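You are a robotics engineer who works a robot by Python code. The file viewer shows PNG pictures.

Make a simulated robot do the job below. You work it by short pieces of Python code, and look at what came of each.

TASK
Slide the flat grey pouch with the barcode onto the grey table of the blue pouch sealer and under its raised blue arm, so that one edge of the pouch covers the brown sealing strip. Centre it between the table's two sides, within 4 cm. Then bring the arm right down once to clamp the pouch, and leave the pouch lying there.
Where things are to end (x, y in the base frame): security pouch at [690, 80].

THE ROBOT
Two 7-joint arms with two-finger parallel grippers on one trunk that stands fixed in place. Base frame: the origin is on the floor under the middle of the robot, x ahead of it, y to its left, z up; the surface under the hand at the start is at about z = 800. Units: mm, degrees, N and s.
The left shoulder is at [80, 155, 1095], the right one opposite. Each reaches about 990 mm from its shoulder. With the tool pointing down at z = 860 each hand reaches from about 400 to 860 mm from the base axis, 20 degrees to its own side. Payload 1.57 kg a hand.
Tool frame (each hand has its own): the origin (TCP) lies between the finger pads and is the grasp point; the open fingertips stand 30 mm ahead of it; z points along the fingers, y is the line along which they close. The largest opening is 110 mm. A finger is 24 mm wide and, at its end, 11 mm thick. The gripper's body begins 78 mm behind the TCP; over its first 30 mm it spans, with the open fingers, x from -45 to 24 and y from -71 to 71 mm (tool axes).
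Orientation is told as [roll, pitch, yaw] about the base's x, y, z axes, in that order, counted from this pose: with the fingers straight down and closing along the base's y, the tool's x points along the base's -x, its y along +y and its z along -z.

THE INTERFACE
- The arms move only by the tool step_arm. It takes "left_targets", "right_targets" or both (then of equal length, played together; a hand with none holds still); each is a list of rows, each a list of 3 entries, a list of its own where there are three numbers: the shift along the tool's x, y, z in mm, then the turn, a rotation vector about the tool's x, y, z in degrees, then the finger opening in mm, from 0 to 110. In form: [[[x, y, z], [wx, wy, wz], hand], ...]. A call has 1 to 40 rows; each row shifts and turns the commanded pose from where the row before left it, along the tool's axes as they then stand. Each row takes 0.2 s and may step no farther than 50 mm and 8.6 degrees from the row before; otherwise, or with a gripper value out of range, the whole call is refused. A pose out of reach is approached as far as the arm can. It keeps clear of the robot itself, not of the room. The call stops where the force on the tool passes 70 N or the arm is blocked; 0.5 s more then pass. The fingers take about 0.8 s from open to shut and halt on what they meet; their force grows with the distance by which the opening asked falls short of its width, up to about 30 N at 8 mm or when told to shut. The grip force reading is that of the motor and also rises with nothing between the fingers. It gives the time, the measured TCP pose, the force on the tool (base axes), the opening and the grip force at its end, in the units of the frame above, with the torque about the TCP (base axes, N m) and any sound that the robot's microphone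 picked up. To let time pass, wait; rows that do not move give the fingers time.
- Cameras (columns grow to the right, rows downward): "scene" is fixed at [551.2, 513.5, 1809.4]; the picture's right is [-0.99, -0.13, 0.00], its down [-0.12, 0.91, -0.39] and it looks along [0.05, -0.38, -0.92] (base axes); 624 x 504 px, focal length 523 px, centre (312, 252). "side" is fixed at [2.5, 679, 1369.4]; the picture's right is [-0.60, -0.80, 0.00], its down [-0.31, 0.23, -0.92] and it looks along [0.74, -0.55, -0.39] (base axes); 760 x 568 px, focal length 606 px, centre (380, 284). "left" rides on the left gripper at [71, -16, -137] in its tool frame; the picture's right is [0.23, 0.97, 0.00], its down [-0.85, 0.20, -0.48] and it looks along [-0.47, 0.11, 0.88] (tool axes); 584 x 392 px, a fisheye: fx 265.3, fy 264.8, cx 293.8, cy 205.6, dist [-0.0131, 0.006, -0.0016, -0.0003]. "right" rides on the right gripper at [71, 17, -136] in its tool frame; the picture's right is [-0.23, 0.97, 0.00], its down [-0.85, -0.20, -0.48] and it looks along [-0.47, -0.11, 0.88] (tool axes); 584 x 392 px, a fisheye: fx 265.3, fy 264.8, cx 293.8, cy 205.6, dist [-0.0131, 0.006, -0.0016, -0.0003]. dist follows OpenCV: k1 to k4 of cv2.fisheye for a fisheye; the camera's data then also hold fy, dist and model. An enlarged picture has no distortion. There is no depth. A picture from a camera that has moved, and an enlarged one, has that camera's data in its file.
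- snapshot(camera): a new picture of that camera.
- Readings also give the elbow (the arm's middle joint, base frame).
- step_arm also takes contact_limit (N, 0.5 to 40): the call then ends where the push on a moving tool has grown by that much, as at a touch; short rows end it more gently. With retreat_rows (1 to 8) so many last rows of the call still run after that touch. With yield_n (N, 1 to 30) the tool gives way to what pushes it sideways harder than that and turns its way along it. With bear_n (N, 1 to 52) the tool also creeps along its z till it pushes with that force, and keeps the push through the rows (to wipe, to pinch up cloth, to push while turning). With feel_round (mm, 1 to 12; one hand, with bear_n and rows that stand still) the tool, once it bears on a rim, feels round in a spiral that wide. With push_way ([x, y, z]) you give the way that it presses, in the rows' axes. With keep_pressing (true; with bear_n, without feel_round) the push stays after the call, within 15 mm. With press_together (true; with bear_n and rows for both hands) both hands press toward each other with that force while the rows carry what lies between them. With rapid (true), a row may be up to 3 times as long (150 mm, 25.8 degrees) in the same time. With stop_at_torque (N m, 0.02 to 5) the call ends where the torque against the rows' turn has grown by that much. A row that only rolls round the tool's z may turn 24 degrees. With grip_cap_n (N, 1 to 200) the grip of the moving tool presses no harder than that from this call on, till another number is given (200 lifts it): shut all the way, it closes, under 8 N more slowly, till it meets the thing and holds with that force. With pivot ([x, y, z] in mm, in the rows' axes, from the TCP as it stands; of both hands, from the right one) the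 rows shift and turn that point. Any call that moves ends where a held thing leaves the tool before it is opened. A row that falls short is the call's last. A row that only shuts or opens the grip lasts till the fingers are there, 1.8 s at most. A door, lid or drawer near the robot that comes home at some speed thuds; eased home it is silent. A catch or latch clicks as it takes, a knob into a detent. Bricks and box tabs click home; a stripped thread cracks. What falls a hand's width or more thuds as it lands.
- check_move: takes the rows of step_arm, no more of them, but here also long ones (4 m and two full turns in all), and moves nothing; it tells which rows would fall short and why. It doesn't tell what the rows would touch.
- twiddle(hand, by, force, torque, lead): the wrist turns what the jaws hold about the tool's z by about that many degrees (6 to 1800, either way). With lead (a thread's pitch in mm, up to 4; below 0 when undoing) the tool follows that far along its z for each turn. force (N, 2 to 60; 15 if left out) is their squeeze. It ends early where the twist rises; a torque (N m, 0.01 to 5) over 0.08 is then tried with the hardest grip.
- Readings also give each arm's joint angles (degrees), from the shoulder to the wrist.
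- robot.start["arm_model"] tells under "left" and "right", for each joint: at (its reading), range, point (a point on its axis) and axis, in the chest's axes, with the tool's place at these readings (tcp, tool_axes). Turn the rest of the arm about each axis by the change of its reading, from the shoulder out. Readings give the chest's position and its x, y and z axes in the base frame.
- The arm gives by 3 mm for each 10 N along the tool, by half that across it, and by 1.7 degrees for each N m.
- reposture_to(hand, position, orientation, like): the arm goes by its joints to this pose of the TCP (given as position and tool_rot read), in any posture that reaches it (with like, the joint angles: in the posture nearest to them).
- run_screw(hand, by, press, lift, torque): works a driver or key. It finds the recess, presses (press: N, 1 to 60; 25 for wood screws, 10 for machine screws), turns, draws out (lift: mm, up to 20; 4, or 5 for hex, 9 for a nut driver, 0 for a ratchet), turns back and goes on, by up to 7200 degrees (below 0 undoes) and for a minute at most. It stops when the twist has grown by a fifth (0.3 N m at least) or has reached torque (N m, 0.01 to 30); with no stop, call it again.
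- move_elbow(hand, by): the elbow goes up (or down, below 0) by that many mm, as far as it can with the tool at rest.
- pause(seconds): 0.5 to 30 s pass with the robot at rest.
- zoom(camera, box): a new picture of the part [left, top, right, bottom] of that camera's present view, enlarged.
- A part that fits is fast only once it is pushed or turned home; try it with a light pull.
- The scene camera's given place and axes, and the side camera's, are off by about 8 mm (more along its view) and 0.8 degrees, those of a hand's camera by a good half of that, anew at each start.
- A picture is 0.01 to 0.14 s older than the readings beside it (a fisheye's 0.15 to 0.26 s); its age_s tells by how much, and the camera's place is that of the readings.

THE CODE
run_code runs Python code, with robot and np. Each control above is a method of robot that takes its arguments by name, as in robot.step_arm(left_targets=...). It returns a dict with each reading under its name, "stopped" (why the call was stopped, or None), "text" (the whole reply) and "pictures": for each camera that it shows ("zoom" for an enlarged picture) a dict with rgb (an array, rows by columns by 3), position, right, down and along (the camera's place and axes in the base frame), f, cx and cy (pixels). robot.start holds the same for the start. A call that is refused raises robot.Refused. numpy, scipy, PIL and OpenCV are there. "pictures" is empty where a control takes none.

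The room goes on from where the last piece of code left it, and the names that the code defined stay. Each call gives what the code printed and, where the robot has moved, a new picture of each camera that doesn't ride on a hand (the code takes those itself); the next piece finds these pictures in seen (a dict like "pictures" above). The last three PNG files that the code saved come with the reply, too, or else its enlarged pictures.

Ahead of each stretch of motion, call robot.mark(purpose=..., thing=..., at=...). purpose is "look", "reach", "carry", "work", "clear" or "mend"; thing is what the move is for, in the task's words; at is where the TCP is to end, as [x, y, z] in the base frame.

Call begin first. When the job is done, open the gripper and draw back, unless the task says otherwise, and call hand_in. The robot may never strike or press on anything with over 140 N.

Request:
begin()

```text
The code runs in /workdir/runs/start0.
time_s: 0.0
left_position: [480.9, 384.9, 1230.0]
left_tool_rot: [0.0, 0.0, 0.0]
left_force: [0.5, -0.3, -0.7]
left_torque: [-0.02, -0.02, -0.03]
left_opening: 109.9
left_gripper_force: 0.1
left_joint angles: [21.3, 6.4, -1.4, 85.6, -8.3, 84.3, -22.2]
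left_elbow: [155.5, 247.5, 1471.8]
right_position: [511.2, -49.3, 1266.8]
right_tool_rot: [-0.1, 0.1, 0.1]
right_force: [0.9, -0.2, -0.5]
right_torque: [0.01, 0.01, -0.01]
right_opening: 109.9
right_gripper_force: 0.0
right_joint angles: [-22.0, 10.6, -0.3, 83.1, -8.5, 89.6, 22.0]
right_elbow: [183.3, -177.1, 1474.4]
chest position: [81.5, 1.0, 1094.3]
chest axes: [[1.0, 0.0, -0.0026], [0.0, 1.0, -0.0006], [0.0026, 0.0006, 1.0]]
at 0 s; pictures: scene, side
```

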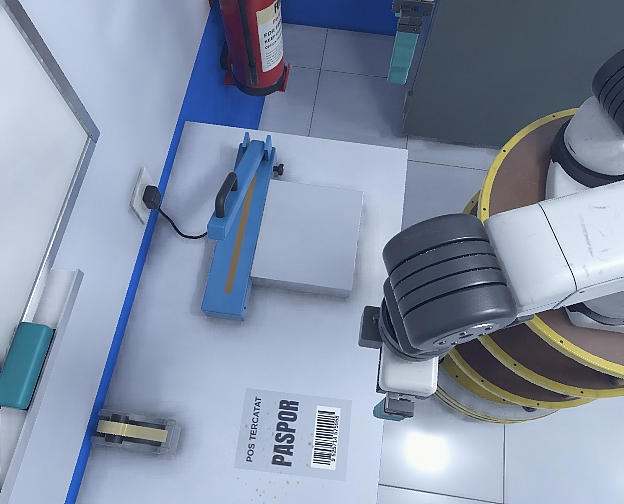

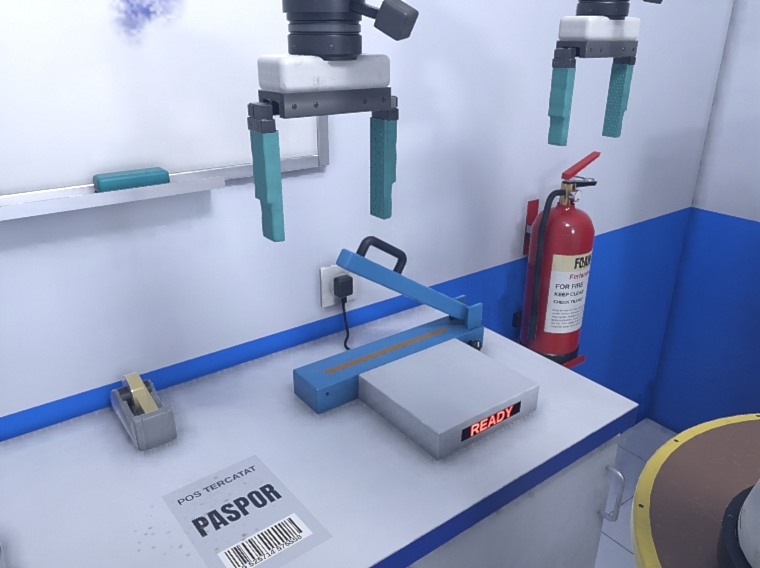

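```python
from PIL import Image
print(robot.start.keys())
for k,p in robot.start['pictures'].items():
    print(k,{a:b for a,b in p.items() if a!='rgb'})
print(robot.start['arm_model'])
z1=robot.zoom(camera='scene',box=[170,110,390,340])
z2=robot.zoom(camera='scene',box=[210,360,410,504])
z3=robot.zoom(camera='side',box=[270,220,560,470])
print(z1['text'])
```

```text
dict_keys(['stopped', 'text', 'time_s', 'left_position', 'left_tool_rot', 'left_force', 'left_torque', 'left_opening', 'left_gripper_force', 'left_joint angles', 'left_elbow', 'right_position', 'right_tool_rot', 'right_force', 'right_torque', 'right_opening', 'right_gripper_force', 'right_joint angles', 'right_elbow', 'chest position', 'chest axes', 'pictures', 'arm_model'])
scene {'position': array([ 551.2,  513.5, 1809.4]), 'right': array([-0.9911, -0.1328,  0.    ]), 'down': array([-0.1225,  0.9144, -0.3858]), 'along': array([ 0.0512, -0.3824, -0.9226]), 'f': 523.4, 'cx': 312.0, 'cy': 252.0, 'age_s': 0.035}
right {'position': array([ 439.7,  -32.7, 1403.8]), 'right': array([ 0.227 ,  0.974 , -0.0019]), 'down': array([ 0.8551, -0.1983,  0.4791]), 'along': array([ 0.4663, -0.1103, -0.8778]), 'f': 265.3, 'cx': 293.8, 'cy': 205.6, 'fy': 264.8, 'dist': array([-0.0131,  0.006 , -0.0016, -0.0003]), 'model': 'fisheye', 'age_s': 0.194}
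left {'position': array([ 410.8,  368.3, 1366.8]), 'right': array([-2.271e-01,  9.739e-01, -3.000e-04]), 'down': array([0.8557, 0.1997, 0.4774]), 'along': array([ 0.465 ,  0.1082, -0.8787]), 'f': 265.3, 'cx': 293.8, 'cy': 205.6, 'fy': 264.8, 'dist': array([-0.0131,  0.006 , -0.0016, -0.0003]), 'model': 'fisheye', 'age_s': 0.184}
side {'position': array([   2.5,  679. , 1369.4]), 'right': array([-0.5961, -0.8029,  0.    ]), 'down': array([-0.3103,  0.2304, -0.9223]), 'along': array([ 0.7405, -0.5498, -0.3865]), 'f': 605.8, 'cx': 380.0, 'cy': 284.0, 'age_s': 0.034}
{'left': {'at': [21.35, 6.42, -1.37, 85.64, -8.3, 84.34, -22.15], 'range': [[-129.0, 129.0], [-84.0, 118.0], [-147.0, 147.0], [2.0, 147.0], [-164.0, 164.0], [-115.0, 115.0], [-172.0, 172.0]], 'point': [[-2.5, 130.5, -147.7], [-2.9, 154.3, 0.4], [9.1, 177.6, 115.1], [72.3, 245.8, 376.3], [176.1, 294.1, 403.7], [394.2, 382.9, 381.4], [394.5, 383.0, 311.4]], 'axis': [[-0.0026, 0.1587, 0.9873], [-0.3636, 0.9196, -0.1488], [-0.1016, -0.1979, -0.9749], [-0.3857, 0.9112, -0.1448], [-0.9221, -0.3753, 0.0943], [-0.3771, 0.9262, -0.001], [-0.0044, -0.0007, 1.0]], 'slides': [False, False, False, False, False, False, False], 'tcp': [395.3, 383.1, 138.5], 'tool_axes': [[-1.0, 0.0, -0.0044], [0.0, 1.0, 0.0007], [0.0044, 0.0007, -1.0]]}, 'right': {'at': [-21.99, 10.61, -0.27, 83.11, -8.49, 89.61, 22.02], 'range': [[-129.0, 129.0], [-84.0, 118.0], [-147.0, 147.0], [2.0, 147.0], [-164.0, 164.0], [-115.0, 115.0], [-172.0, 172.0]], 'point': [[-2.5, -131.7, -147.8], [-2.9, -155.7, 0.2], [16.9, -166.2, 115.7], [98.2, -175.7, 380.6], [203.6, -139.2, 418.4], [422.9, -50.5, 417.8], [423.2, -50.4, 347.8]], 'axis': [[0.0026, 0.1599, -0.9871], [-0.3749, 0.9153, 0.1473], [0.1681, -0.0891, 0.9817], [-0.3706, 0.9171, 0.1467], [0.927, 0.375,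 -0.0025], [-0.375, 0.927, -0.001], [0.0043, 0.0007, -1.0]], 'slides': [False, False, False, False, False, False, False], 'tcp': [423.9, -50.3, 174.9], 'tool_axes': [[-1.0, 0.0, -0.0043], [0.0, 1.0, 0.0007], [0.0043, 0.0007, -1.0]]}}
2.19 times; it has an f, cx and cy of its own
at 0 s; pictures: 002_zoom.png, 003_zoom.png, 004_zoom.png
```

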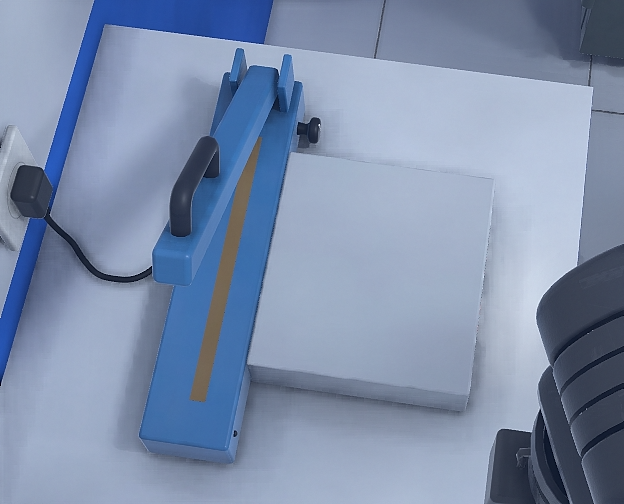

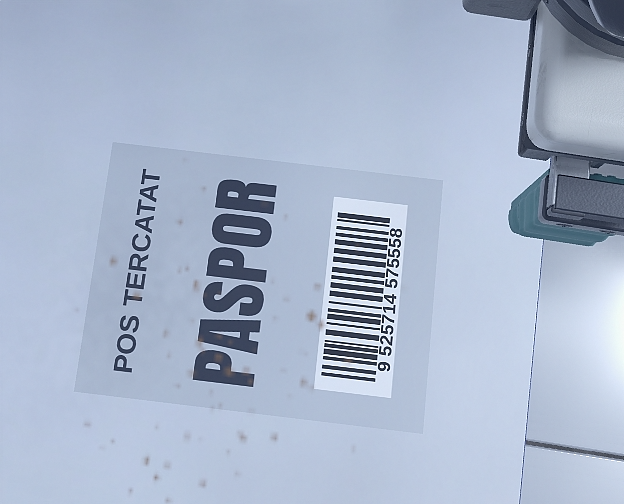

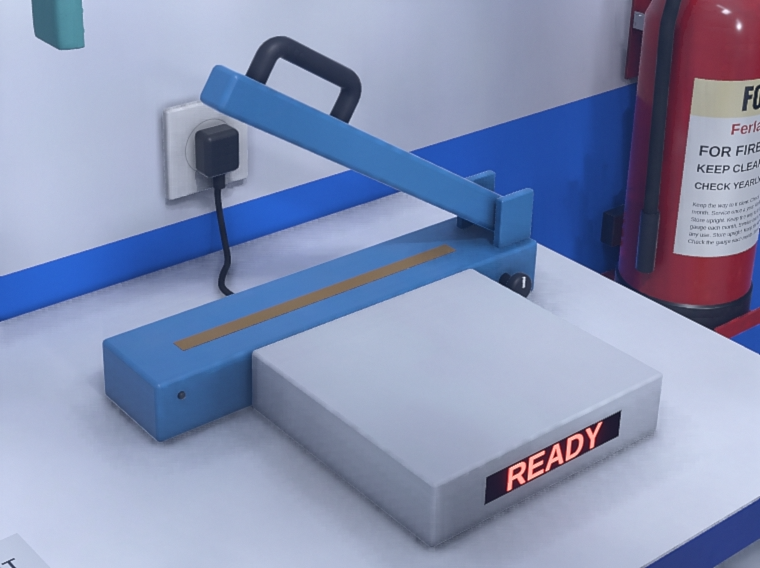

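```python
z4=robot.zoom(camera='side',box=[140,420,400,568])
Image.fromarray(z4['pictures']['zoom']['rgb']).save('a.png')
l=robot.snapshot(camera='left'); r=robot.snapshot(camera='right')
Image.fromarray(l['pictures']['left']['rgb']).resize((1168,784),Image.LANCZOS).save('b.png')
Image.fromarray(r['pictures']['right']['rgb']).resize((1168,784),Image.LANCZOS).save('c.png')
```

```text
at 0 s; pictures: a.png, b.png, c.png
```

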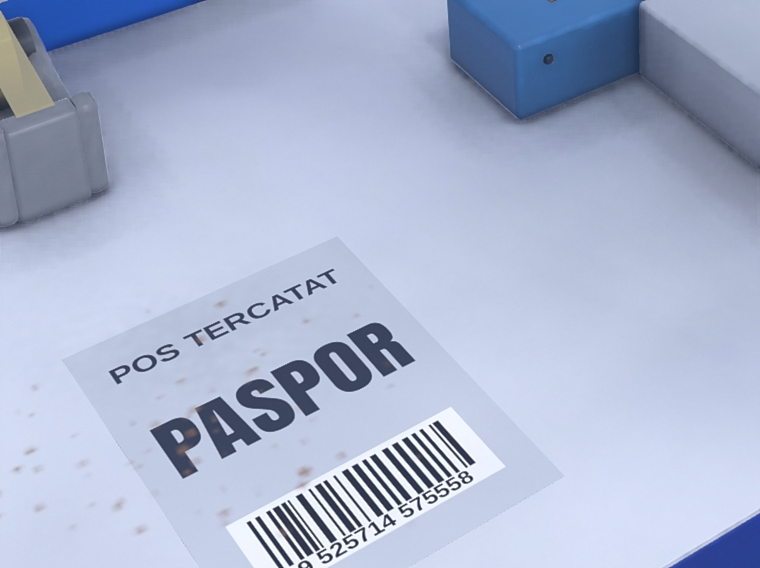

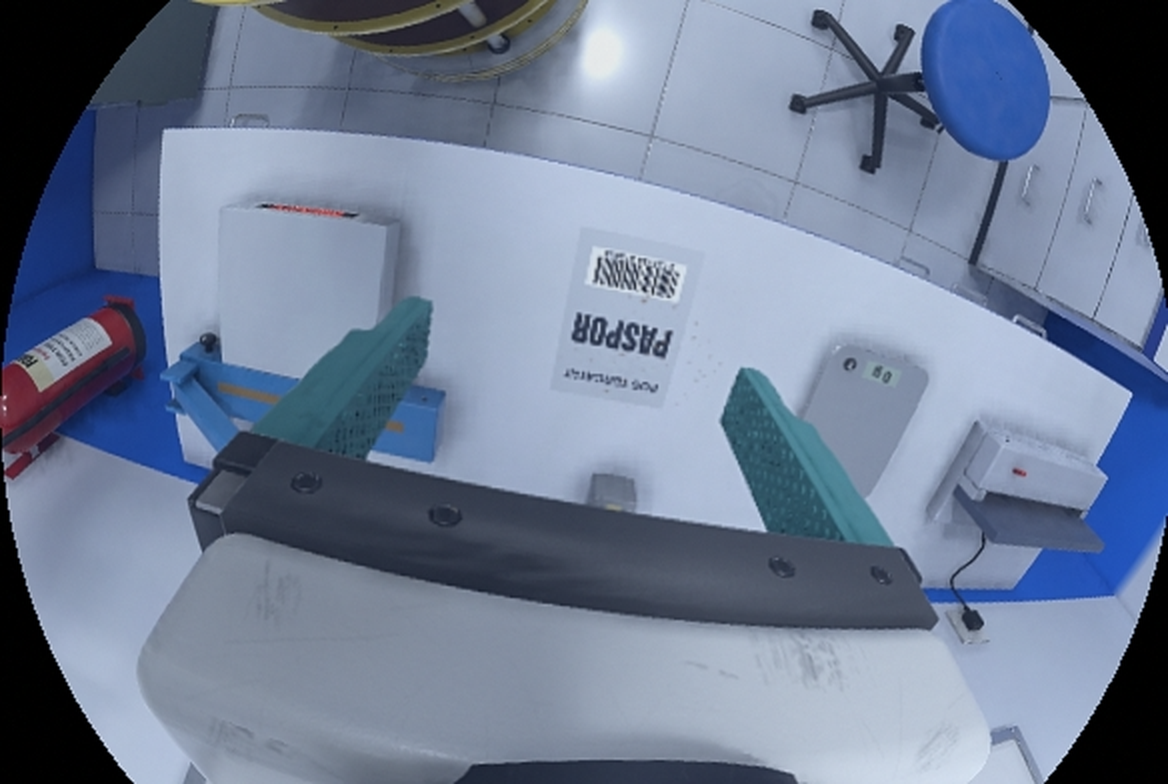

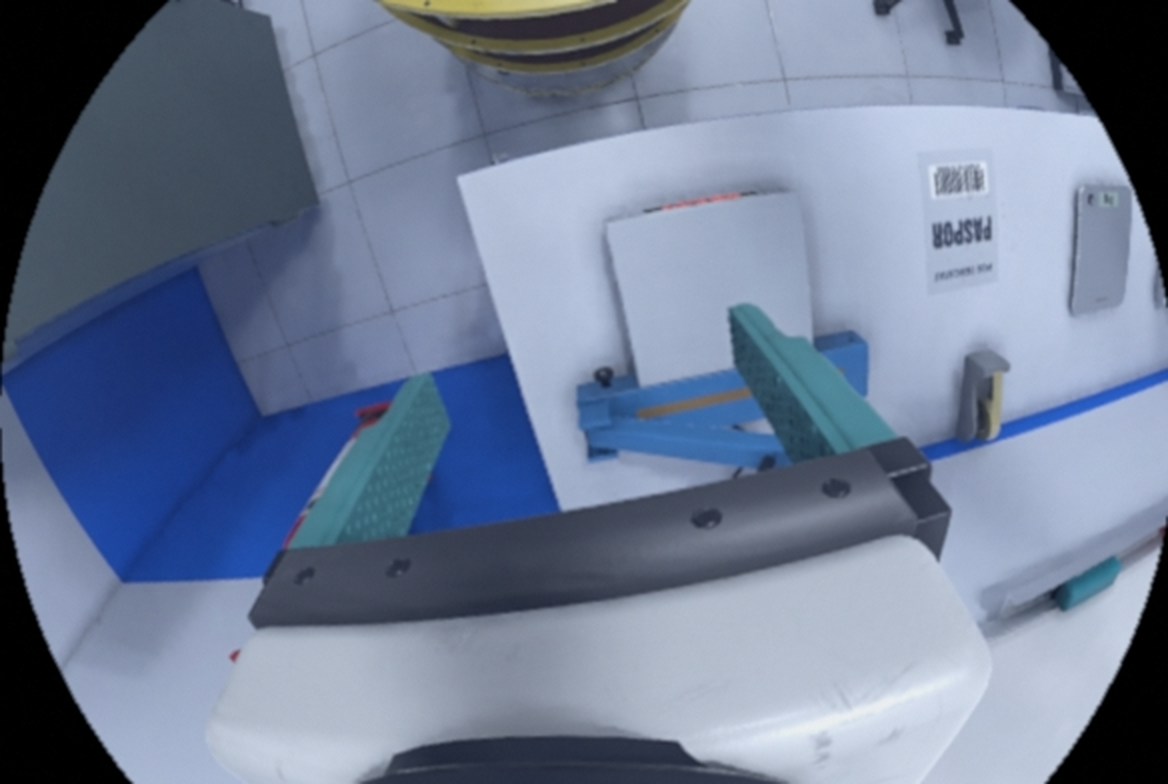

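```python
import cv2
from scipy.spatial.transform import Rotation as Rot
np.set_printoptions(precision=1,suppress=True)
def ray(p,u,v):
    if p.get('model')=='fisheye':
        K=np.array([[p['f'],0,p['cx']],[0,p['fy'],p['cy']],[0,0,1]])
        x,y=cv2.fisheye.undistortPoints(np.array([[[u,v]]],float),K,np.array(p['dist'],float))[0,0]
    else:
        x=(u-p['cx'])/p['f']; y=(v-p['cy'])/p.get('fy',p['f'])
    d=np.array(p['along'])+x*np.array(p['right'])+y*np.array(p['down'])
    return np.array(p['position'],float),d/np.linalg.norm(d)
def onz(p,u,v,z):
    o,d=ray(p,u,v); return o+d*(z-o[2])/d[2]
def tri(*obs):
    A=np.zeros((3,3));b=np.zeros(3);rs=[]
    for p,u,v in obs:
        o,d=ray(p,u,v);M=np.eye(3)-np.outer(d,d);A+=M;b+=M@o;rs.append((o,M))
    X=np.linalg.solve(A,b)
    return X,np.array([np.linalg.norm(M@(X-o)) for o,M in rs])
def proj(p,X):
    d=np.array(X,float)-p['position'];c=np.array([d@p['right'],d@p['down'],d@p['along']])
    if p.get('model')=='fisheye':
        K=np.array([[p['f'],0,p['cx']],[0,p['fy'],p['cy']],[0,0,1]])
        return cv2.fisheye.distortPoints(np.array([[c[:2]/c[2]]]),K,np.array(p['dist'],float))[0,0]
    return np.array([p['cx']+p['f']*c[0]/c[2],p['cy']+p.get('fy',p['f'])*c[1]/c[2]])
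Z1,Z2,Z3,Z4=[z['pictures']['zoom'] for z in (z1,z2,z3,z4)]
L0=l['pictures']['left'];R0=r['pictures']['right'];S0=robot.start['pictures']['scene'];D0=robot.start['pictures']['side']
print('pouch')
print(tri((Z2,112,142),(Z4,337,236),(L0,551/2,390/2),(R0,927/2,294/2)))
print(tri((Z2,75,391),(Z4,62,360),(L0,662/2,409/2),(R0,997/2,284/2)))
print(tri((Z2,443,180),(Z4,565,476),(L0,582/2,227/2),(R0,919/2,152/2)))
print(tri((Z2,423,433),(L0,705/2,252/2),(R0,994/2,151/2)))
for uv in [(112,142),(75,391),(443,180),(423,433)]: print(onz(Z2,*uv,800))
print('table')
print(tri((Z1,470,394),(Z3,435,487),(L0,388/2,224/2),(R0,797/2,193/2)))
print(tri((Z1,494,178),(Z3,661,374),(L0,219/2,208/2),(R0,606/2,223/2)))
print(tri((Z1,290,152),(Z3,471,269),(R0,638/2,386/2)))
print(tri((Z1,249,364),(Z3,253,351)))
print('strip')
print(tri((Z1,191,400),(Z3,174,343)),tri((Z1,206,402),(Z3,183,351)))
print(tri((Z1,263,139),(Z3,456,250)))
print('counter')
print(tri((Z1,592,87),(D0,638,404),(L0,162/2,128/2),(R0,458/2,178/2)))
for uv in [(408,148),(403,230),(383,430),(378,500)]: print(onz(S0,*uv,800))
for uv in [(162,128),(400,139),(640,179),(900,260)]: print(onz(L0,uv[0]/2,uv[1]/2,800))
for uv in [(458,178),(700,125),(900,107),(1080,113)]: print(onz(R0,uv[0]/2,uv[1]/2,800))
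```

```text
pouch
(array([695.9, 388.9, 789.5]), array([3.2, 4.2, 1.7, 3.6]))
(array([694. , 529.3, 786.8]), array([3.5, 3.7, 0.5, 2. ]))
(array([495.2, 382.8, 791.2]), array([2.7, 2.2, 1.6, 0.6]))
(array([492.1, 521.4, 790.2]), array([2.8, 2.1, 4.5]))
[693.8 387.1 800. ]
[689.6 526.9 800. ]
[493.3 382.6 800. ]
[490.1 522.3 800. ]
table
(array([522.9, 182.4, 838.7]), array([6.4, 4.2, 0.4, 4.1]))
(array([522.2, -33.5, 844.6]), array([6.5, 7. , 3.9, 0.4]))
(array([719.5, -36.5, 841.2]), array([6.3, 7.4, 1.3]))
(array([718. , 184.8, 844.1]), array([5.1, 5.1]))
strip
(array([762.8, 224.7, 843.4]), array([5., 5.])) (array([749.4, 225. , 843.3]), array([5.3, 5.3]))
(array([746.2, -42.9, 846.7]), array([6.8, 6.8]))
counter
(array([ 431.2, -183.5,  797.3]), array([7. , 7.3, 4.9, 4.1]))
[ 424.4 -188.7  800. ]
[422.1  19.1 800. ]
[431.6 427.8 800. ]
[430.8 544.7 800. ]
[ 431.4 -187.8  800. ]
[434.1 168.3 800. ]
[429.8 428.6 800. ]
[421.2 759.4 800. ]
[ 435.3 -182.8  800. ]
[437.8  93.8 800. ]
[436.2 355.7 800. ]
[430.7 725.2 800. ]
at 0 s; pictures: none, as the robot has not moved
```

```python
a=robot.zoom(camera='side',box=[270,490,374,568])
b=robot.zoom(camera='side',box=[140,450,260,540])
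c=robot.zoom(camera='left',box=[250,80,390,215])
```

```text
at 0 s; pictures: 008_zoom.png, 009_zoom.png, 010_zoom.png
```

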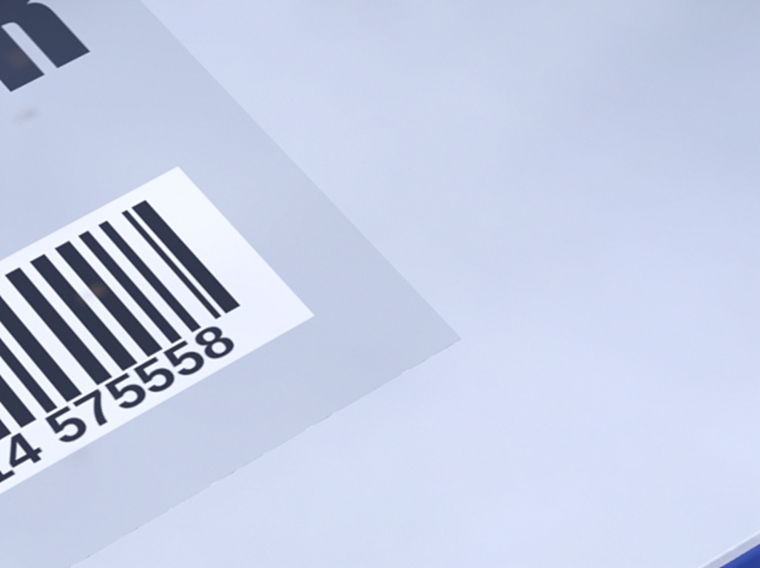

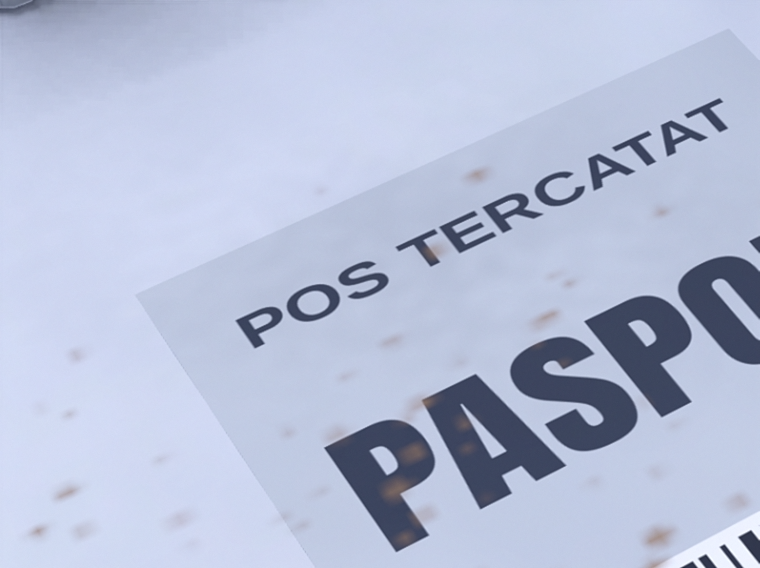

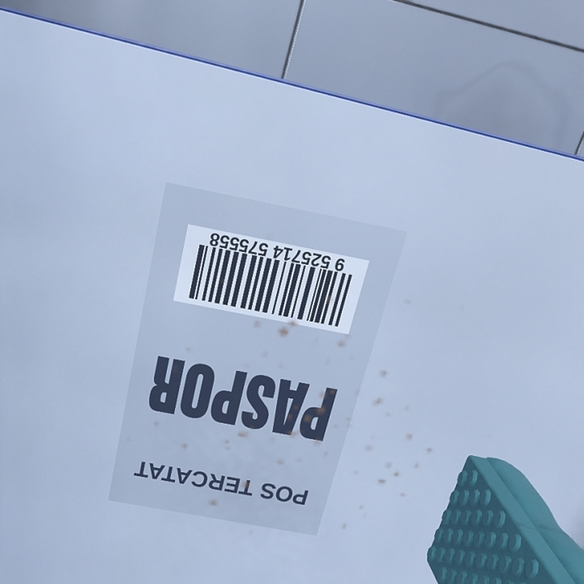

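```python
RB=np.diag([-1.,1,-1])
def Rrpy(rpy): return Rot.from_euler('xyz',rpy,degrees=True).as_matrix()@RB
def rpy(R): return Rot.from_matrix(R@RB.T).as_euler('xyz',degrees=True)
last=robot.start
def pose(h): return np.array(last[h+'_position'],float),Rrpy(last[h+'_tool_rot'])
def mkrows(p,R,wps,g0,step=40,ang=7.5):
    rows=[]
    for w in wps:
        p1,R1,g=w[:3]; st=w[3] if len(w)>3 else step
        p1=np.array(p1,float); rv=Rot.from_matrix(R.T@R1).as_rotvec()
        n=max(1,int(np.ceil(np.linalg.norm(p1-p)/st)),int(np.ceil(np.degrees(np.linalg.norm(rv))/ang)))
        pc,Rc=p,R
        for i in range(1,n+1):
            pn=p+(p1-p)*i/n; Rn=R@Rot.from_rotvec(rv*i/n).as_matrix()
            rows.append([(Rc.T@(pn-pc)).tolist(),Rot.from_matrix(Rc.T@Rn).as_rotvec(degrees=True).tolist(),float(g0+(g-g0)*i/n)])
            pc,Rc=pn,Rn
        p,R,g0=p1,R1,g
    return rows
def Rside(yaw,dip,s):
    # tool z heading yaw, dipping by dip; s=+1: tool y up
    a,d=np.radians(yaw),np.radians(dip)
    z=np.array([np.cos(a)*np.cos(d),np.sin(a)*np.cos(d),-np.sin(d)])
    y=s*np.array([np.cos(a)*np.sin(d),np.sin(a)*np.sin(d),np.cos(d)])
    return np.column_stack([np.cross(y,z),y,z])
p,R=pose('left')
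for s in (1,-1):
  for yaw in (0,-20,-35,-50):
    Rd=Rside(yaw,90,s);Rh=Rside(yaw,0,s);zz=Rh[:,2]
    tip=np.array([421,452,800.]);tip2=np.array([510,78,853.])
    wps=[([570,453,830],Rd,70),([470,453,830],Rd,70),(tip-90*zz+[0,0,80],Rside(yaw,45,s),50),(tip-90*zz,Rh,50),(tip-30*zz,Rh,50),(tip-30*zz+[0,0,170],Rh,0),(tip2-30*zz+[0,0,120],Rh,0),(tip2-30*zz,Rh,0),(tip2-80*zz,Rh,0)]
    rows=mkrows(p,R,wps,110,step=1000,ang=170)
    print(s,yaw,robot.check_move(left_targets=rows)['text'])
```

```text
1 0 left hand would fall short: row 7, 8, 9 (row 7: joint 4 at its end (1 is at the shoulder); short by 336.0 mm and 0.0 degrees; no clear posture reaches the last pose from here)
1 -20 left hand would fall short: row 4, 5, 6, 7, 8, 9 (row 4: joint 1, 7 at its end (1 is at the shoulder); short by 73.0 mm and 42.0 degrees; no clear posture reaches the last pose from here; it does with the tool turned by [-4.0, -10.0, -11.0] degrees about the base axes)
1 -35 left hand would fall short: row 4, 5, 6, 7, 8 (row 4: joint 1, 2 at its end (1 is at the shoulder); short by 27.0 mm and 16.0 degrees; another posture of the arm reaches the last pose)
1 -50 left hand would fall short: row 4, 5, 6 (row 4: joint 2, 7 at its end (1 is at the shoulder); short by 27.0 mm and 16.0 degrees; another posture of the arm reaches the last pose)
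-1 0 left hand would fall short: row 7, 8, 9 (row 7: joint 4 at its end (1 is at the shoulder); short by 336.0 mm and 0.0 degrees; no clear posture reaches the last pose from here)
-1 -20 left hand would fall short: row 7, 8, 9 (row 7: joint 4 at its end (1 is at the shoulder); short by 221.0 mm and 0.0 degrees; no clear posture reaches the last pose from here; it does with the tool turned by [-4.0, -10.0, -11.0] degrees about the base axes)
-1 -35 left hand would fall short: row 7, 8 (row 7: joint 4 at its end (1 is at the shoulder); short by 109.0 mm and 0.0 degrees; another posture of the arm reaches the last pose)
-1 -50 every row is in reach
at 0 s; pictures: scene, side
```

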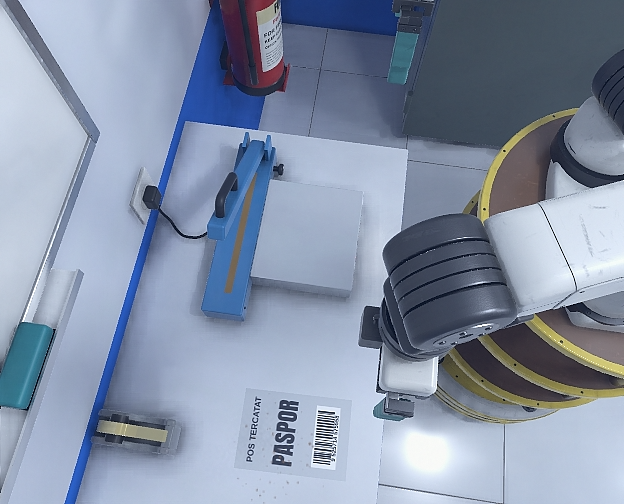

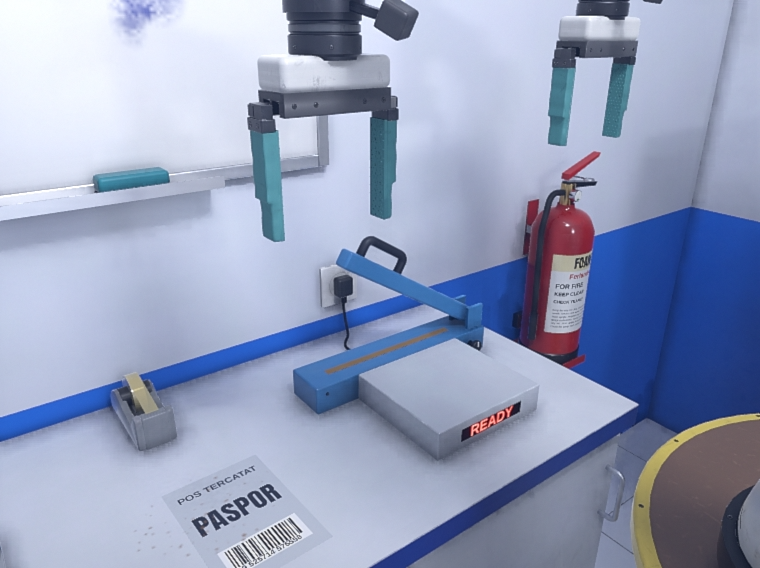

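```python
s=-1
for yaw in (-20,-30,-40):
  for dip in (0,10,15,20,30):
    Rd=Rside(yaw,90,s);Rh=Rside(yaw,0,s);zz=Rh[:,2];Rp=Rside(yaw,dip,s);zp=Rp[:,2]
    tip=np.array([421,452,800.]);tip2=np.array([510,85,850.])
    wps=[([570,453,830],Rd,70),([470,453,830],Rd,70),(tip-90*zz+[0,0,80],Rside(yaw,45,s),50),(tip-90*zz,Rh,50),(tip-30*zz,Rh,50),(tip-30*zz+[80,0,170],Rh,0),(tip2-30*zp+[40,0,120],Rp,0),(tip2-30*zp,Rp,0),(tip2-80*zp,Rp,0)]
    rows=mkrows(p,R,wps,110,step=1000,ang=170)
    print(yaw,dip,robot.check_move(left_targets=rows)['text'])
a=robot.zoom(camera='side',box=[320,225,500,360])
b=robot.zoom(camera='scene',box=[180,120,320,250])
c=robot.zoom(camera='side',box=[220,0,440,250])
Z5,Z6,Z7=[z['pictures']['zoom'] for z in (a,b,c)]
```

```text
-20 0 left hand would fall short: row 7, 8, 9 (row 7: joint 4 at its end (1 is at the shoulder); short by 151.0 mm and 0.0 degrees; no clear posture reaches the last pose from here; it does with the tool turned by [-4.0, -10.0, -11.0] degrees about the base axes)
-20 10 left hand would fall short: row 7, 8, 9 (row 7: joint 4 at its end (1 is at the shoulder); short by 170.0 mm and 5.0 degrees; no clear posture reaches the last pose from here; it does with the tool turned by [-11.0, -19.0, -21.0] degrees about the base axes)
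-20 15 left hand would fall short: row 7, 8, 9 (row 7: joint 4 at its end (1 is at the shoulder); short by 175.0 mm and 7.0 degrees; no clear posture reaches the last pose from here; it does with the tool turned by [-7.0, 3.0, -29.0] degrees about the base axes)
-20 20 left hand would fall short: row 7, 8, 9 (row 7: joint 4 at its end (1 is at the shoulder); short by 180.0 mm and 10.0 degrees; no clear posture reaches the last pose from here; it does with the tool turned by [-10.0, 4.0, -28.0] degrees about the base axes)
-20 30 left hand would fall short: row 7, 8, 9 (row 7: joint 4 at its end (1 is at the shoulder); short by 185.0 mm and 15.0 degrees; no clear posture reaches the last pose from here)
-30 0 left hand would fall short: row 7, 8, 9 (row 7: joint 4 at its end (1 is at the shoulder); short by 66.0 mm and 0.0 degrees; no clear posture reaches the last pose from here; it does with the tool turned by [-8.0, -13.0, 0.0] degrees about the base axes)
-30 10 left hand would fall short: row 7, 8, 9 (row 7: joint 4 at its end (1 is at the shoulder); short by 93.0 mm and 2.0 degrees; no clear posture reaches the last pose from here; it does with the tool turned by [-7.0, -8.0, -10.0] degrees about the base axes)
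-30 15 left hand would fall short: row 7, 8, 9 (row 7: joint 4 at its end (1 is at the shoulder); short by 103.0 mm and 4.0 degrees; no clear posture reaches the last pose from here; it does with the tool turned by [-8.0, -8.0, -10.0] degrees about the base axes)
-30 20 left hand would fall short: row 7, 8, 9 (row 7: joint 4 at its end (1 is at the shoulder); short by 106.0 mm and 6.0 degrees; no clear posture reaches the last pose from here; it does with the tool turned by [-17.0, -15.0, -20.0] degrees about the base axes)
-30 30 left hand would fall short: row 7, 8, 9 (row 7: joint 4 at its end (1 is at the shoulder); short by 106.0 mm and 9.0 degrees; no clear posture reaches the last pose from here; it does with the tool turned by [-20.0, -13.0, -18.0] degrees about the base axes)
-40 0 every row is in reach
-40 10 every row is in reach
-40 15 left hand would fall short: row 9 (row 9: joint 4 at its end (1 is at the shoulder); short by 14.0 mm and 0.0 degrees; no clear posture reaches the last pose from here; it does with the tool turned by [-10.0, -11.0, 0.0] degrees about the base axes)
-40 20 left hand would fall short: row 8, 9 (row 8: joint 4 at its end (1 is at the shoulder); short by 105.0 mm and 0.0 degrees; no clear posture reaches the last pose from here; it does with the tool turned by [-10.0, -11.0, 0.0] degrees about the base axes)
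-40 30 left hand would fall short: row 8, 9 (row 8: joint 4 at its end (1 is at the shoulder); short by 73.0 mm and 0.0 degrees; no clear posture reaches the last pose from here; it does with the tool turned by [-11.0, -5.0, -9.0] degrees about the base axes)
at 0 s; pictures: scene, side, 035_zoom.png, 036_zoom.png, 037_zoom.png
```

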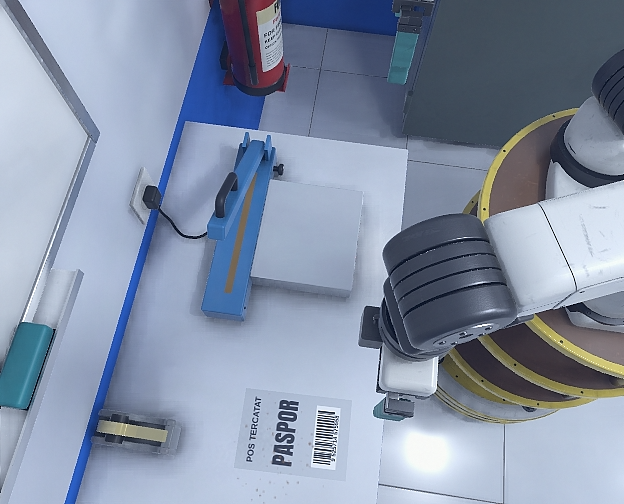

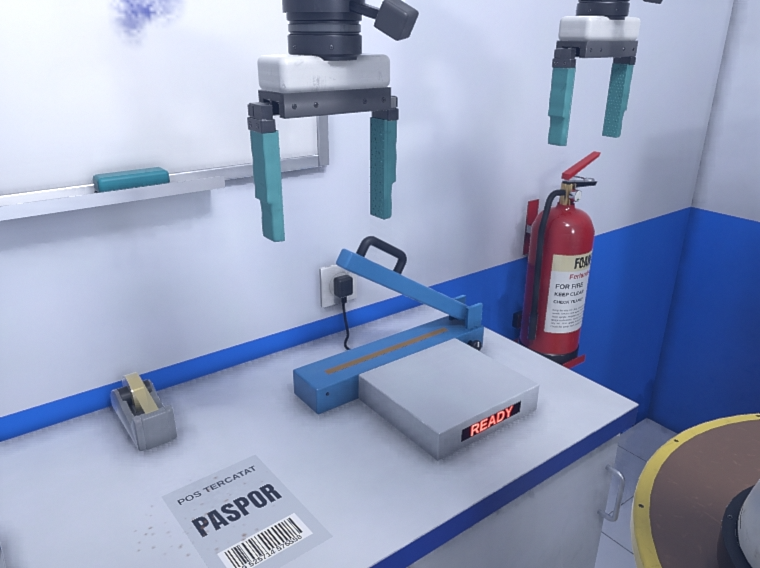

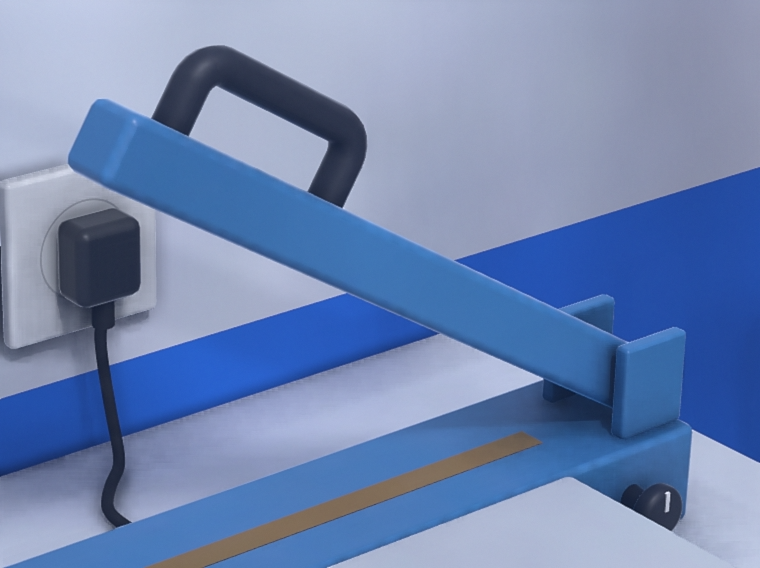

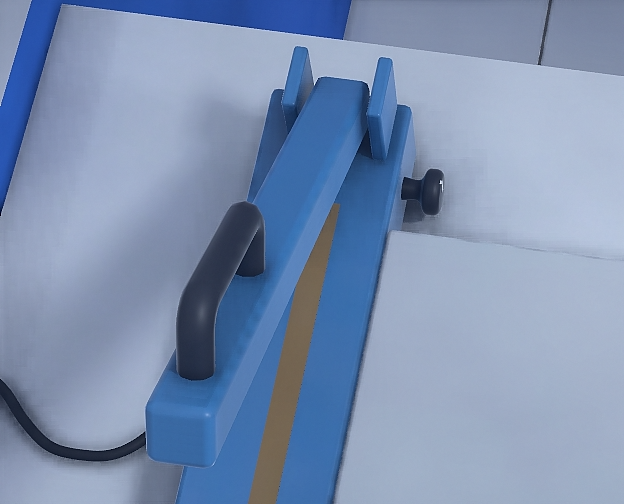

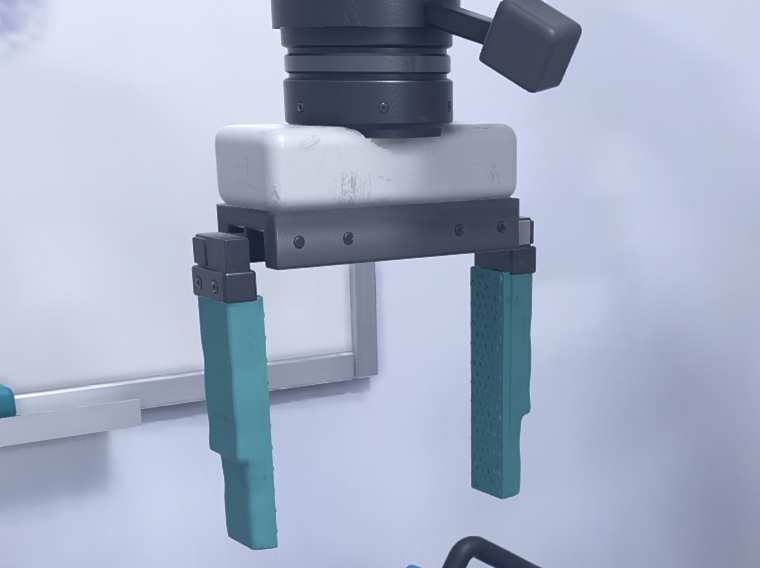

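```python
print('stool base',onz(L0,880/2,85/2,60),onz(R0,940/2,-20/2,60))
for z in (450,550,650): print('seat',onz(L0,985/2,75/2,z),onz(L0,922/2,70/2,z))
print('arm tip',tri((Z5,100,99),(Z6,147,402)),tri((Z5,135,119),(Z6,211,413)),tri((Z5,108,186),(Z6,213,465)),tri((Z5,69,165),(Z6,149,458)))
print('hinge plate',tri((Z5,622,345),(Z6,380,115)),tri((Z5,685,331),(Z6,392,59)),tri((Z5,622,438),(Z6,385,159)),tri((Z5,614,297),(Z6,307,47)))
print('handle',tri((Z5,207,66),(Z6,196,312)),tri((Z5,347,130),(Z6,247,218)))
print('wall',onz(S0,186,122,800),onz(S0,80,503,800))
print('eraser',tri((S0,53,328),(D0,168,172)))
s=-1
for yaw in (-50,-55,-60):
    Rd=Rside(yaw,90,s);Rh=Rside(yaw,0,s);zz=Rh[:,2]
    tip=np.array([418,440,800.]);tip2=np.array([505,62,878.])
    wps=[([580,455,830],Rd,50),([475,455,830],Rd,50),(tip-70*zz+[0,0,70],Rside(yaw,45,s),50),(tip-100*zz,Rh,50),(tip-30*zz,Rh,50),(tip-30*zz+[60,0,170],Rh,0),(tip2-30*zz+[0,0,100],Rh,0),(tip2-30*zz,Rh,0),(tip2-100*zz,Rh,0)]
    rows=mkrows(p,R,wps,110,step=60,ang=20)
    print(yaw,len(rows),robot.check_move(left_targets=rows)['text'])
```

```text
stool base [  -2.5 1045.4   60. ] [  37.  1069.3   60. ]
seat [ -26.2 1077.7  450. ] [ 46.8 924.2 450. ]
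seat [  21.5 1000.4  550. ] [ 86.5 863.6 550. ]
seat [ 69.2 923.  650. ] [126.2 802.9 650. ]
arm tip (array([ 768.8,  176.7, 1049.1]), array([5.1, 5.1])) (array([ 741.6,  178.7, 1049.5]), array([5.5, 5.5])) (array([ 741.7,  191.5, 1025.6]), array([5.2, 5.2])) (array([ 769.1,  191.5, 1025.5]), array([4.9, 4.9]))
hinge plate (array([726.8, -72. , 894.7]), array([8.1, 8.1])) (array([ 726.9, -111.2,  890.7]), array([7.6, 7.6])) (array([728.1, -76.2, 846.3]), array([7.4, 7.4])) (array([ 773.8, -112.5,  890.6]), array([7.9, 7.9]))
handle (array([ 754.7,  137. , 1058.2]), array([5., 5.])) (array([ 752.8,   68. , 1018.3]), array([6.1, 6.1]))
wall [ 942.1 -191.6  800. ] [944.7 618.3 800. ]
eraser (array([ 890.1,  399.5, 1178.7]), array([4.7, 4.7]))
-50 32 every row is in reach
-55 32 every row is in reach
-60 32 every row is in reach
at 0 s; pictures: scene, side
```

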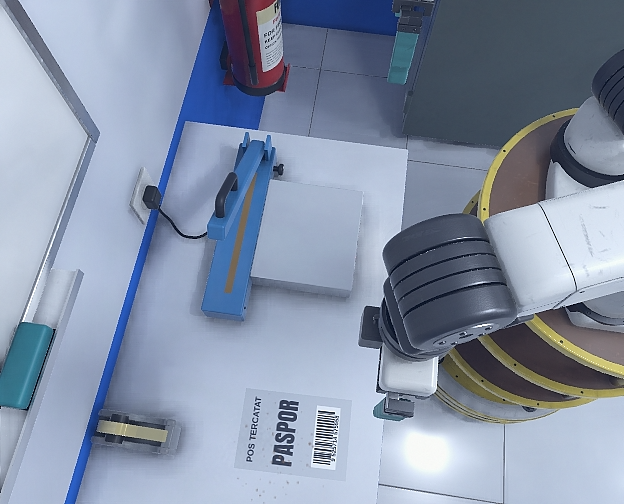

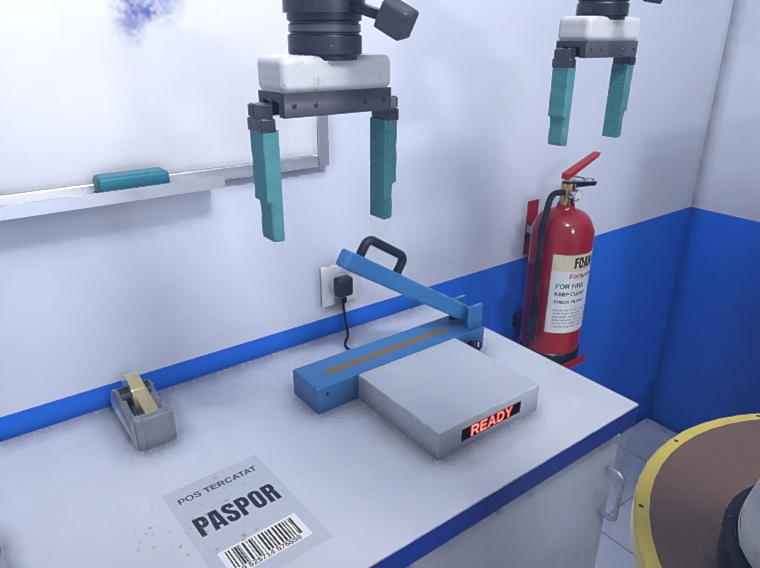

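```python
G={'left':110.,'right':110.}
def show(h):
    print('t',last['time_s'],'stop',last['stopped'],'|',last[h+'_position'],last[h+'_tool_rot'],'F',last[h+'_force'],'T',last[h+'_torque'],'open',last[h+'_opening'],last[h+'_gripper_force'],'q',last[h+'_joint angles'],'el',last[h+'_elbow'])
def go(h,wps,step=40,ang=7.5,**kw):
    global last
    p,R=pose(h); rows=mkrows(p,R,wps,G[h],step,ang)
    last=robot.step_arm(**{h+'_targets':rows},**kw); G[h]=rows[-1][2]; show(h); return last
def raw(h,rows,**kw):
    global last
    last=robot.step_arm(**{h+'_targets':rows},**kw); G[h]=rows[-1][2]; show(h); return last
YAW=-55
Rd=Rside(YAW,90,-1)
robot.mark(purpose='reach',thing='flat grey pouch with the barcode',at=[580,455,830])
go('left',[([576,452,880],Rd,50),([580,455,848],Rd,50,20)])
L1=robot.snapshot(camera='left')['pictures']['left']
Image.fromarray(L1['rgb']).resize((1168,784),Image.LANCZOS).save('a.png')
raw('left',[[[0,0,3],[0,0,0],50]]*4+[[[0,0,1.5],[0,0,0],50]]*14,contact_limit=3)
print(last['text'])
```

```text
t 3.6 stop None | [580.6, 454.0, 849.0] [-0.1, 0.3, 35.0] F [0.5, 0.1, 0.9] T [-0.01, 0.02, -0.02] open 50.1 0.1 q [24.9, 44.0, -8.7, 89.6, -2.4, 42.2, 5.7] el [350.1, 325.5, 1325.3]
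t 6.2 stop stopped in row 10 (left hand): the force on the tool changed by as much as was asked; the commanded pose now lies on the row's line, as far along as the tool got | [578.7, 454.1, 831.3] [-0.1, 0.3, 35.0] F [0.4, -0.1, 0.6] T [0.0, 0.01, 0.0] open 50.1 0.0 q [25.2, 45.7, -8.7, 89.5, -2.3, 40.5, 5.6] el [359.0, 331.0, 1317.8]
time_s: 6.2
left_position: [578.7, 454.1, 831.3]
left_tool_rot: [-0.1, 0.3, 35.0]
left_force: [0.4, -0.1, 0.6]
left_torque: [0.0, 0.01, 0.0]
left_opening: 50.1
left_gripper_force: 0.0
left_joint angles: [25.2, 45.7, -8.7, 89.5, -2.3, 40.5, 5.6]
left_elbow: [359.0, 331.0, 1317.8]
right_position: [511.0, -49.2, 1266.6]
right_tool_rot: [-0.2, 0.1, 0.1]
right_force: [0.0, -0.2, -0.3]
right_torque: [-0.01, 0.01, 0.01]
right_opening: 109.9
right_gripper_force: 0.0
right_joint angles: [-22.0, 10.5, -0.3, 83.2, -8.5, 89.6, 22.0]
right_elbow: [180.1, -177.0, 1473.8]
left joints allow a turn about the tool's z of: [220.0, -210.0]
chest position: [82.9, 0.2, 1094.9]
chest axes: [[1.0, 0.0, -0.0032], [0.0, 1.0, -0.0009], [0.0032, 0.0009, 1.0]]
stopped in row 10 (left hand): the force on the tool changed by as much as was asked; the commanded pose now lies on the row's line, as far along as the tool got
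at 6 s; pictures: scene, side, a.png
```

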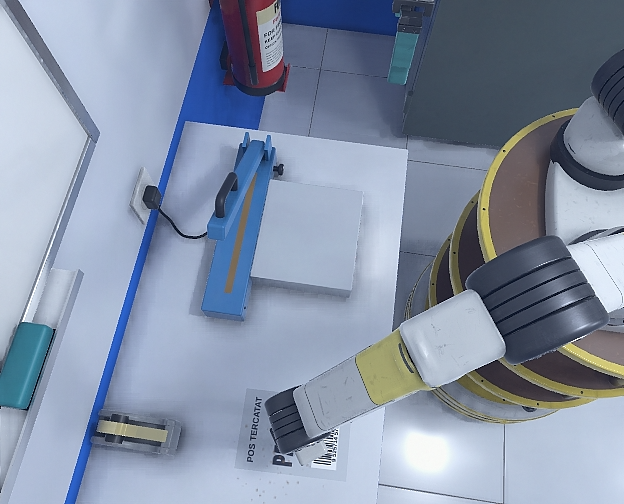

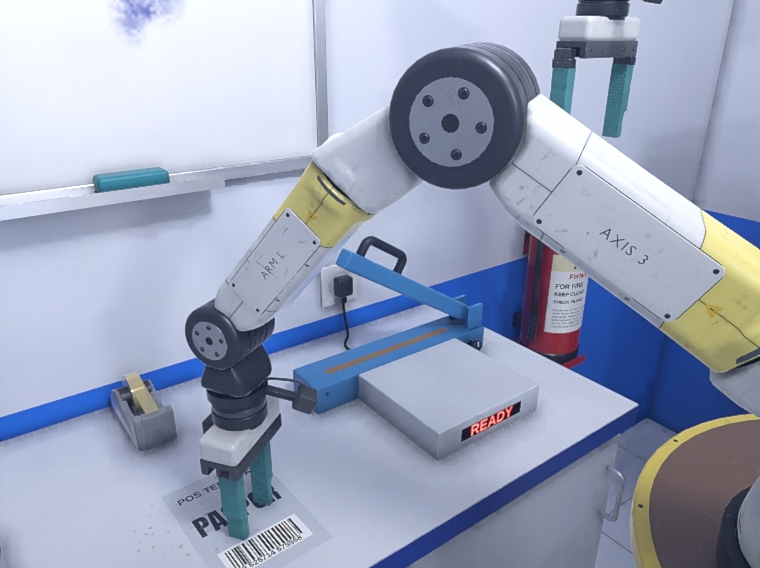

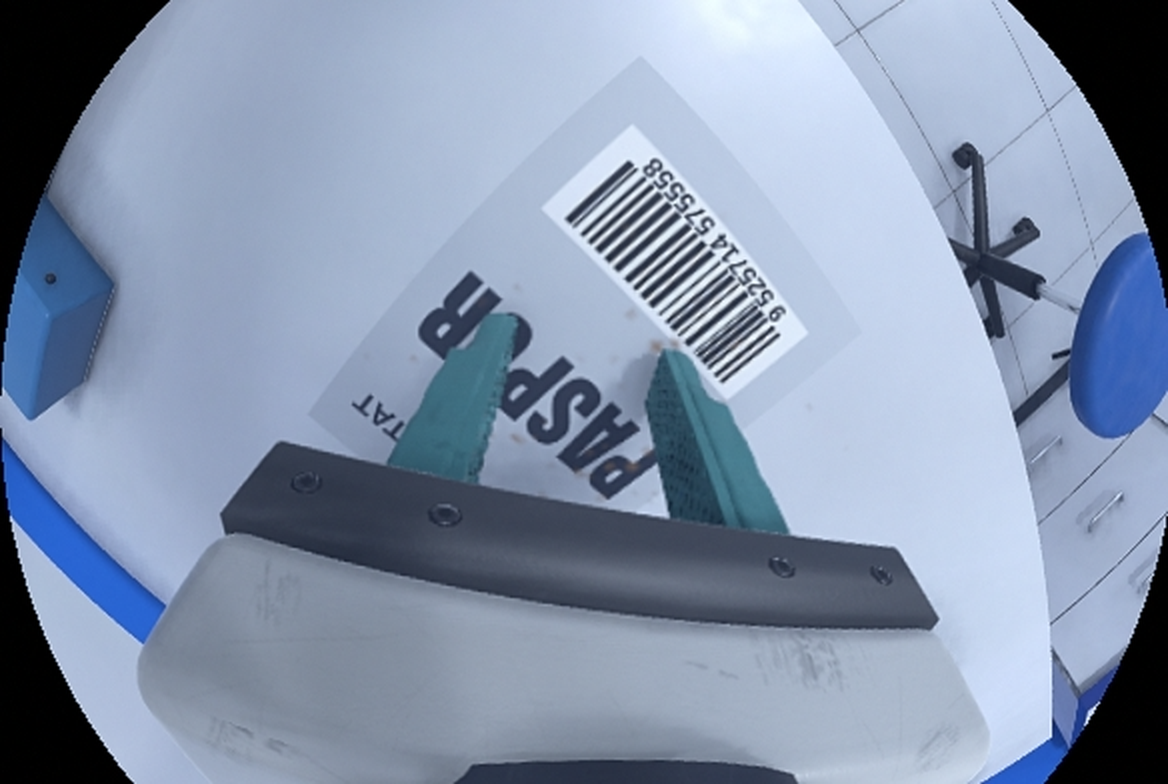

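```python
for uv in [(642,56),(862,331),(308,414)]: print('pouch',onz(L1,uv[0]/2,uv[1]/2,800))
for uv in [(803,0),(948,240),(1015,420),(1050,650)]: print('edge',onz(L1,uv[0]/2,uv[1]/2,800))
def snap(cam,fn):
    P=robot.snapshot(camera=cam)['pictures'][cam]
    Image.fromarray(P['rgb']).resize((P['rgb'].shape[1]*2,P['rgb'].shape[0]*2),Image.LANCZOS).save(fn); return P
robot.mark(purpose='work',thing='flat grey pouch with the barcode',at=[472,454,830])
p,R=pose('left')
go('left',[(p+[-50,0,0],R,50,8)],bear_n=4)
print(last['text'].split('chest axes')[1])
L2=snap('left','a.png')
```

```text
pouch [494.8 385.9 800. ]
pouch [490.1 521.4 800. ]
pouch [691.8 392.4 800. ]
edge [432.3 402.5 800. ]
edge [434.3 513.7 800. ]
edge [433.7 629.1 800. ]
edge [436.  983.5 800. ]
t 8.0 stop None | [530.1, 453.7, 831.6] [0.0, 0.0, 34.9] F [0.2, 0.0, 4.1] T [0.09, 0.04, -0.02] open 50.1 0.1 q [27.1, 41.1, -9.1, 99.7, -2.8, 34.3, 3.4] el [331.4, 329.9, 1341.5]
: [[1.0, -0.0001, -0.0029], [0.0, 1.0, -0.0007], [0.0029, 0.0007, 1.0]]
at 8 s; pictures: scene, side, a.png
```

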